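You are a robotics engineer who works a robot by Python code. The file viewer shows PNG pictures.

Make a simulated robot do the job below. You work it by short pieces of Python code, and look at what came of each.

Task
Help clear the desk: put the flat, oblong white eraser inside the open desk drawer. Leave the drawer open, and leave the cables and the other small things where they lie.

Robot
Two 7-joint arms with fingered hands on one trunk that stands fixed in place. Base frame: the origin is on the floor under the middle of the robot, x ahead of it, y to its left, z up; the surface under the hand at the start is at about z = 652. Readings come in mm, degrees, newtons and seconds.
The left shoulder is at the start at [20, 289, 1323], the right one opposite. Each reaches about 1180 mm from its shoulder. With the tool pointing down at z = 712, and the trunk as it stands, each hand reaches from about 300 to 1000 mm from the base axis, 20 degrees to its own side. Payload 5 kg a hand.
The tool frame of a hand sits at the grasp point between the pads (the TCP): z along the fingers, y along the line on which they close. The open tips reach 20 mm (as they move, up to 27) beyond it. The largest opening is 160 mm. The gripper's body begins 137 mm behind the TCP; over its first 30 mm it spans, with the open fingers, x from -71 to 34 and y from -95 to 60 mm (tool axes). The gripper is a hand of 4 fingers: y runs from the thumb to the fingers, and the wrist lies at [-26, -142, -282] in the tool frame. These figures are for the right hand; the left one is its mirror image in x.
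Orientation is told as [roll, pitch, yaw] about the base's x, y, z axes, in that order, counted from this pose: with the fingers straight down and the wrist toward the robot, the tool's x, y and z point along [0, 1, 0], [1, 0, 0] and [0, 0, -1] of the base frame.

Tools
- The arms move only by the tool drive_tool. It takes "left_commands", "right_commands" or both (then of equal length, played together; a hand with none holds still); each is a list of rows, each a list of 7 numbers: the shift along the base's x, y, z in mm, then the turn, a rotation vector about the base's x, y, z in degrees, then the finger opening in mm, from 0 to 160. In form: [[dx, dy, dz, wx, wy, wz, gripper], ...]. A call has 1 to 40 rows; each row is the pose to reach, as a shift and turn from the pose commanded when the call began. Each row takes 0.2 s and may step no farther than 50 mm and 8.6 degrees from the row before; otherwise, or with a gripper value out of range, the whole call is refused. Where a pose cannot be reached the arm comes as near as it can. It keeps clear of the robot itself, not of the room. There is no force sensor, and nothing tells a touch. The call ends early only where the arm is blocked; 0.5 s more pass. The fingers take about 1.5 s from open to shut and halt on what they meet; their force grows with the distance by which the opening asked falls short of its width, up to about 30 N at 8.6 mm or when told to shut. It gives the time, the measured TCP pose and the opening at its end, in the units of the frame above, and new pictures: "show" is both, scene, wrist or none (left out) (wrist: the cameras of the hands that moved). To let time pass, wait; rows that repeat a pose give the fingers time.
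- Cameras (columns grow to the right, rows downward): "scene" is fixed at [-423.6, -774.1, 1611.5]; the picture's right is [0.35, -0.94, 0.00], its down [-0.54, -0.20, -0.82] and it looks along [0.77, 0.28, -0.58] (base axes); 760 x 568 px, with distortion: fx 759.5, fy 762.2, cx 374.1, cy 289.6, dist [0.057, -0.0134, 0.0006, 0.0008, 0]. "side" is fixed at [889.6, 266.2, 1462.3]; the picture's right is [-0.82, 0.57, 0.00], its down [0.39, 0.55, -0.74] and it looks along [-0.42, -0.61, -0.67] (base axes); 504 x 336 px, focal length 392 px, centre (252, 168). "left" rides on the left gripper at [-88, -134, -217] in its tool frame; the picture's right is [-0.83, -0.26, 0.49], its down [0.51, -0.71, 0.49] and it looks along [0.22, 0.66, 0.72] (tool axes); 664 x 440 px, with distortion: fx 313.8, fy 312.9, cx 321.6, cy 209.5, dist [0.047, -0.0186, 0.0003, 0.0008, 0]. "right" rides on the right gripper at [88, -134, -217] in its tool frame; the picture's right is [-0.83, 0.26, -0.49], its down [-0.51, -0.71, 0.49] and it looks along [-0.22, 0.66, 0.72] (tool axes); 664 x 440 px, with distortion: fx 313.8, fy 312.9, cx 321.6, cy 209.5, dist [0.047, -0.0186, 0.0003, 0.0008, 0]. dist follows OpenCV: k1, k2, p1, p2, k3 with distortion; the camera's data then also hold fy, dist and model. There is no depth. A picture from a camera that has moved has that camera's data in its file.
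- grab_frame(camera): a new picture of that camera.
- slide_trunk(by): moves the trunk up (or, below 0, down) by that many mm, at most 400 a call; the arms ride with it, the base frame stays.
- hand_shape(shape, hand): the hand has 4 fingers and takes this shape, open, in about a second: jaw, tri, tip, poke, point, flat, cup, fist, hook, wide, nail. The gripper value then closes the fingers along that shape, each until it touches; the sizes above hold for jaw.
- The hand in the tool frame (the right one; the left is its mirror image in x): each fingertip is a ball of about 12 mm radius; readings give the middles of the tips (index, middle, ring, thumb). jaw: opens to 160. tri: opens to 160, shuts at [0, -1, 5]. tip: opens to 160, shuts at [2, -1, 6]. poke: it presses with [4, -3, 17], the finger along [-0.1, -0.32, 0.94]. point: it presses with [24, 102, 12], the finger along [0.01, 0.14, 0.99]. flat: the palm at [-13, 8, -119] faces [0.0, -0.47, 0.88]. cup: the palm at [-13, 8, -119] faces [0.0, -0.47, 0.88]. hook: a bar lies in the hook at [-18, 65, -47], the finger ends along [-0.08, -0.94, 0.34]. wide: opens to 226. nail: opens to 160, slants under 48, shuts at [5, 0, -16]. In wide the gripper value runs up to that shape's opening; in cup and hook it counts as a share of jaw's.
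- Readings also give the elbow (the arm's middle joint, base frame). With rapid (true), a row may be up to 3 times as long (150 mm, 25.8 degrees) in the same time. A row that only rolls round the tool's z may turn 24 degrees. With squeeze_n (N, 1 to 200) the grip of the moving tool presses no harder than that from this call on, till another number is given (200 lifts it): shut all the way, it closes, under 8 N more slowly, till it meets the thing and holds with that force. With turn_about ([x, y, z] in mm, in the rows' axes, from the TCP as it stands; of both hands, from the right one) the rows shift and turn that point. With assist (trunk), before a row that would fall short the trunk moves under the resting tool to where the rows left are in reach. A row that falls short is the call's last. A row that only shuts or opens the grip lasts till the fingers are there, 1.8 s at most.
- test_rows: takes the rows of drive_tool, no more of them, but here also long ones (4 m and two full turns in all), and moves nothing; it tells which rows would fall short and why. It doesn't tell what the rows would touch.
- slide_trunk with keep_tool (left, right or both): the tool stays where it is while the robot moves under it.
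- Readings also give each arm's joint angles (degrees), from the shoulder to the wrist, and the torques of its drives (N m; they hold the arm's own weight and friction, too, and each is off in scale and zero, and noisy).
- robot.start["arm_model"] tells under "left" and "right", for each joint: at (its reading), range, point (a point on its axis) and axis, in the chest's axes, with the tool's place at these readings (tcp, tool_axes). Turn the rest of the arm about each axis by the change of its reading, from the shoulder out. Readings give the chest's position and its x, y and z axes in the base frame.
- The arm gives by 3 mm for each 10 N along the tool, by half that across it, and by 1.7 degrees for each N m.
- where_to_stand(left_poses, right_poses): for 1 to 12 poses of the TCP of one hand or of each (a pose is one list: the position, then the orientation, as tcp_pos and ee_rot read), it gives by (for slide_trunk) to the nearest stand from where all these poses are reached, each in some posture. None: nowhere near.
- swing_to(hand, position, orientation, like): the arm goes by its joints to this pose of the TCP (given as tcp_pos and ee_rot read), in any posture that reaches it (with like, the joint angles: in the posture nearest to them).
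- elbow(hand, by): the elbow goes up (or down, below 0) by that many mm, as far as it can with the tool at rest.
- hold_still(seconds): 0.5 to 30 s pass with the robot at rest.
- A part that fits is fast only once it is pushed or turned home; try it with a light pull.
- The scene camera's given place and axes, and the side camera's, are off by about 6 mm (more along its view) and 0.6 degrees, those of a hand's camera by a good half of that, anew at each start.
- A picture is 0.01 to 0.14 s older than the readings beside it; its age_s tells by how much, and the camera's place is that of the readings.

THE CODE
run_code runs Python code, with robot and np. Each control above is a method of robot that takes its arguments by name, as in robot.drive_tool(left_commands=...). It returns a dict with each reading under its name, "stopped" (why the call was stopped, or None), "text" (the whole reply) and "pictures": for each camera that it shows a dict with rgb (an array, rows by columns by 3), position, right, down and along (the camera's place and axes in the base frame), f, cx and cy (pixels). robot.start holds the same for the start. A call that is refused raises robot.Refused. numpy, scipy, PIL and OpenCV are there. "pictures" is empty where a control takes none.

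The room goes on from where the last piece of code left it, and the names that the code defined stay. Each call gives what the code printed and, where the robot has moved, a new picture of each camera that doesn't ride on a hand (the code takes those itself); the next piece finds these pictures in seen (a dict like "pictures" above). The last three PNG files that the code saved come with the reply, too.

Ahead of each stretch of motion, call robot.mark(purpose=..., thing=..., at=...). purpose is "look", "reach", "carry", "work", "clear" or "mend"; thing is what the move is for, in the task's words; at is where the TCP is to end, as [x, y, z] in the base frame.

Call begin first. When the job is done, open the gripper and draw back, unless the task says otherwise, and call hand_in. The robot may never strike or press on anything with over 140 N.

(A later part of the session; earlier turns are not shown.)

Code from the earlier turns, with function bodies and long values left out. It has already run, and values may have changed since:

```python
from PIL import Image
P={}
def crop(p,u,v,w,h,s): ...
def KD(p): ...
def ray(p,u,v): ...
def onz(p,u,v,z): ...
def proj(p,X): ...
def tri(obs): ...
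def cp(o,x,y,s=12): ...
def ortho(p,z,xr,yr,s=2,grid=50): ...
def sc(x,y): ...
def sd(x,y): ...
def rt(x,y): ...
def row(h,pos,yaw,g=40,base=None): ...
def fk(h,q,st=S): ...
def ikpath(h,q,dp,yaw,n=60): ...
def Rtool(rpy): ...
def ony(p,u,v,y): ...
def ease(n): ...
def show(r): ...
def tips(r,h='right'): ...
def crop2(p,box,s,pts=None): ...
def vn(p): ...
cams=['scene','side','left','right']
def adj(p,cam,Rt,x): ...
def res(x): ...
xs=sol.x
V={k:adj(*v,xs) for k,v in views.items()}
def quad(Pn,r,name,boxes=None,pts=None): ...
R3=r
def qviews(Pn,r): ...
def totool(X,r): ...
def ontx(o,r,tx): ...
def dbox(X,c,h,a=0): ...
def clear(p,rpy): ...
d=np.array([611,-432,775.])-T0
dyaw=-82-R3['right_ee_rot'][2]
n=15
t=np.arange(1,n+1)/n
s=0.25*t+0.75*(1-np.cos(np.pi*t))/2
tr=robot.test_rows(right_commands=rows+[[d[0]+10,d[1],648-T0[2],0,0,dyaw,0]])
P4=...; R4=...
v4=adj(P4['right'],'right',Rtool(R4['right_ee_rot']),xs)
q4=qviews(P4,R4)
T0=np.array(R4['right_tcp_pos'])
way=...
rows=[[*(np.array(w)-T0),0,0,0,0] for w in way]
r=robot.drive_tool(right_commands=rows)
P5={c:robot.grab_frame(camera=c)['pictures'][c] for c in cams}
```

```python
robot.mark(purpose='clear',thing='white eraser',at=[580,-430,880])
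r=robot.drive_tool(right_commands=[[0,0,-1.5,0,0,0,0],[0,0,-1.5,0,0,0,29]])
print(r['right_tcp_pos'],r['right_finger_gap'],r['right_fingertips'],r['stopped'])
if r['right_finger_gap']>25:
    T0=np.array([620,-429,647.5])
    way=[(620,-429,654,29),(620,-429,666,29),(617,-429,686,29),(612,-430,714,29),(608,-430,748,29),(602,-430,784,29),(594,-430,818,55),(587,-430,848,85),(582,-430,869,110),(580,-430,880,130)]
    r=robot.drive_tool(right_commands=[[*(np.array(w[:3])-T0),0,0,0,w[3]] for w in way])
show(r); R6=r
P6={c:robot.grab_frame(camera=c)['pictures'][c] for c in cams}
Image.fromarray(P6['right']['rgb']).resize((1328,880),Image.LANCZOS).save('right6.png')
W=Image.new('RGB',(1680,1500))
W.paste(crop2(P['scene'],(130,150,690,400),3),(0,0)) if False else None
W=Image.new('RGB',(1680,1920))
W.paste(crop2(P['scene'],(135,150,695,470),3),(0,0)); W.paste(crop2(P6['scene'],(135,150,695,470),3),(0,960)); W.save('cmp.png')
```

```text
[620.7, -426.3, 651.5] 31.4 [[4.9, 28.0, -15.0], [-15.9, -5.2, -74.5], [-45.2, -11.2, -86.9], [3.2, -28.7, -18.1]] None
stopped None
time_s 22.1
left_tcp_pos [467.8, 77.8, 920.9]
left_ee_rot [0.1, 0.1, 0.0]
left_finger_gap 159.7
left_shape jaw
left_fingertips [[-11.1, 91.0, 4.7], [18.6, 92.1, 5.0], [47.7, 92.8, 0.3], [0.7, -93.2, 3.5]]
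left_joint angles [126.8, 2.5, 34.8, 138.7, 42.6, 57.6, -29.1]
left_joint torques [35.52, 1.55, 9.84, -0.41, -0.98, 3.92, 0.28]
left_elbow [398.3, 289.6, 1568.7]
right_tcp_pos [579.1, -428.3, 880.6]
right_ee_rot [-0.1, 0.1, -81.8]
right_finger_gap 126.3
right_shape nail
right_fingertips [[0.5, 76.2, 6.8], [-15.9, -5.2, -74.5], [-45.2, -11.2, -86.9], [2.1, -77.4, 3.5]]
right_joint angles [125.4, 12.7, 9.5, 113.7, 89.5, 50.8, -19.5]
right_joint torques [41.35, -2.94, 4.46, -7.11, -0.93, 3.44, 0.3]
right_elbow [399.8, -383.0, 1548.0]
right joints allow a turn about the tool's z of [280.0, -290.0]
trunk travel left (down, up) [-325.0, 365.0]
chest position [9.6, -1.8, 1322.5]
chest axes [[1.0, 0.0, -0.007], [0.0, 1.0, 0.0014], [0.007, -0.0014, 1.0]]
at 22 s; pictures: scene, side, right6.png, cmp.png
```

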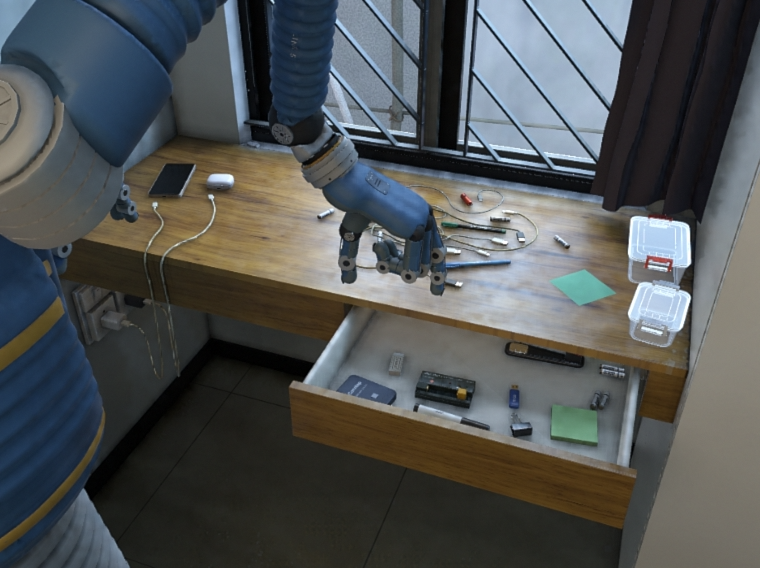

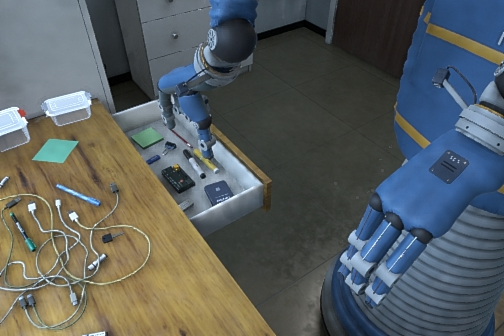

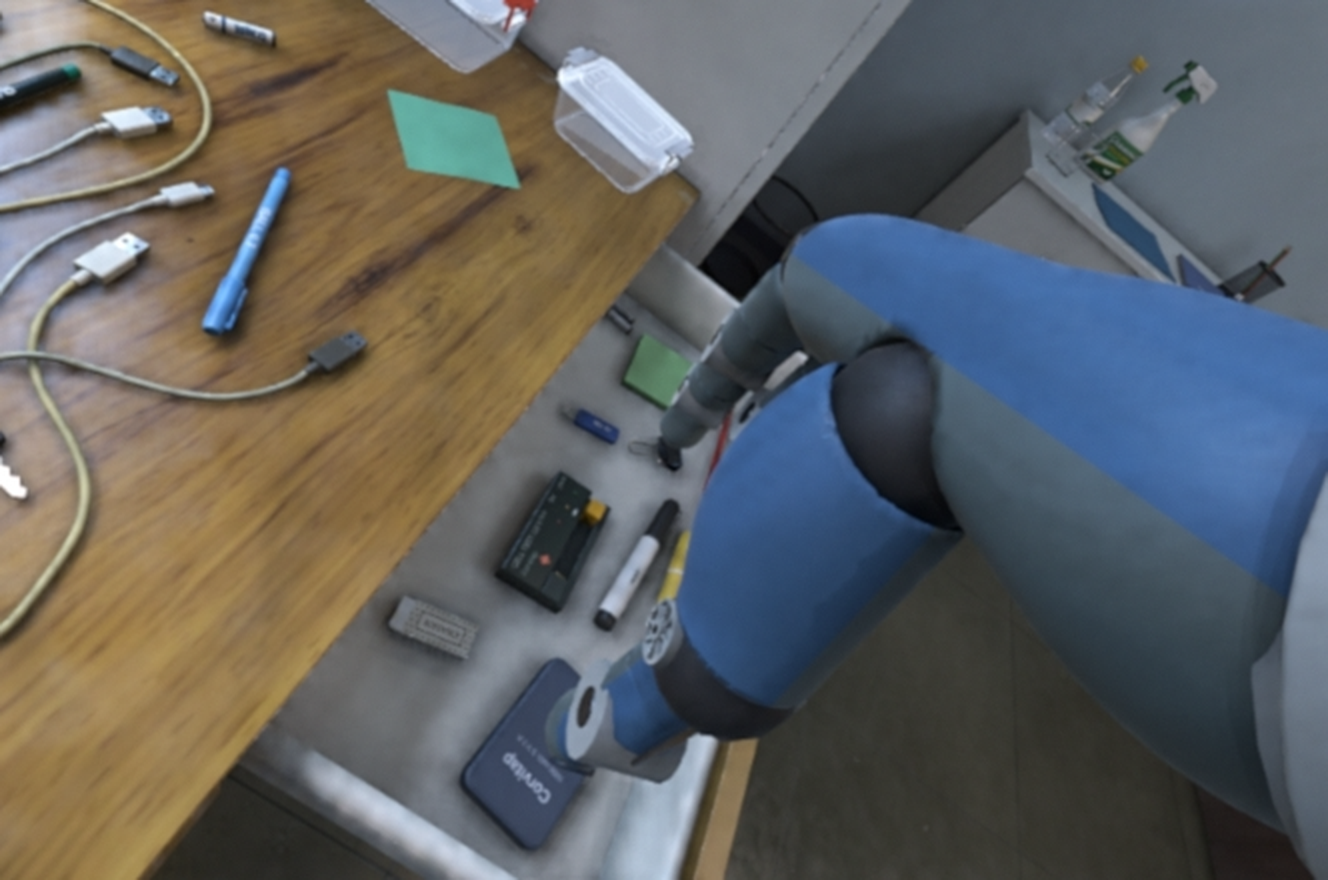

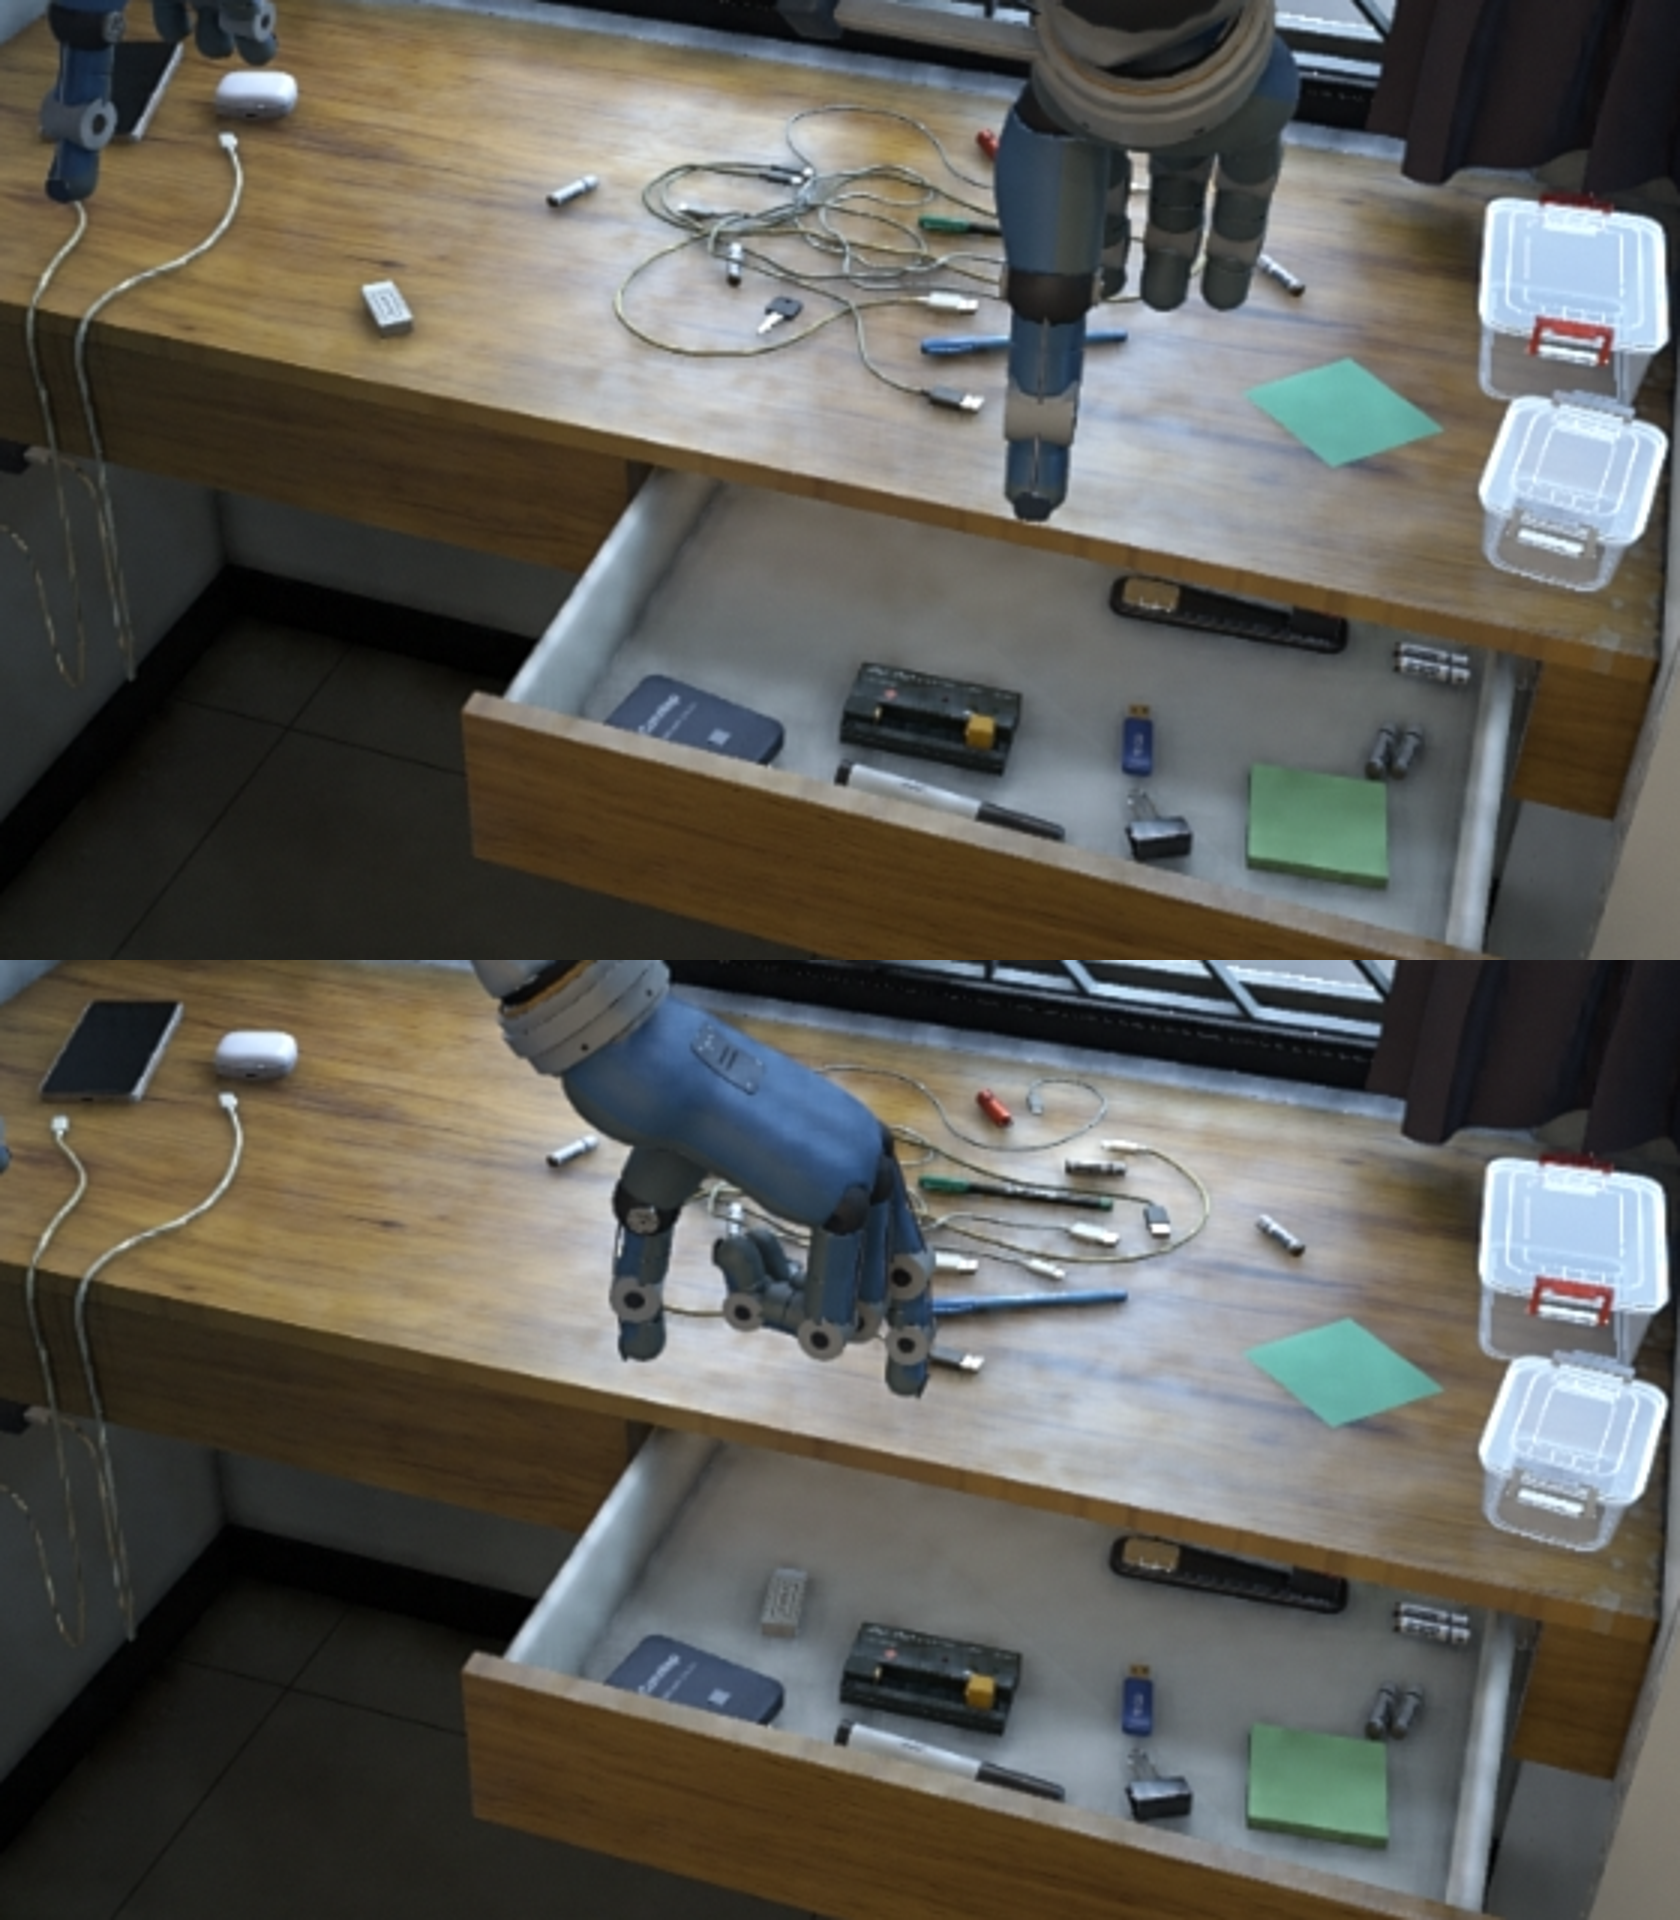

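Request:
hand_in()

```text
Handed in.
```

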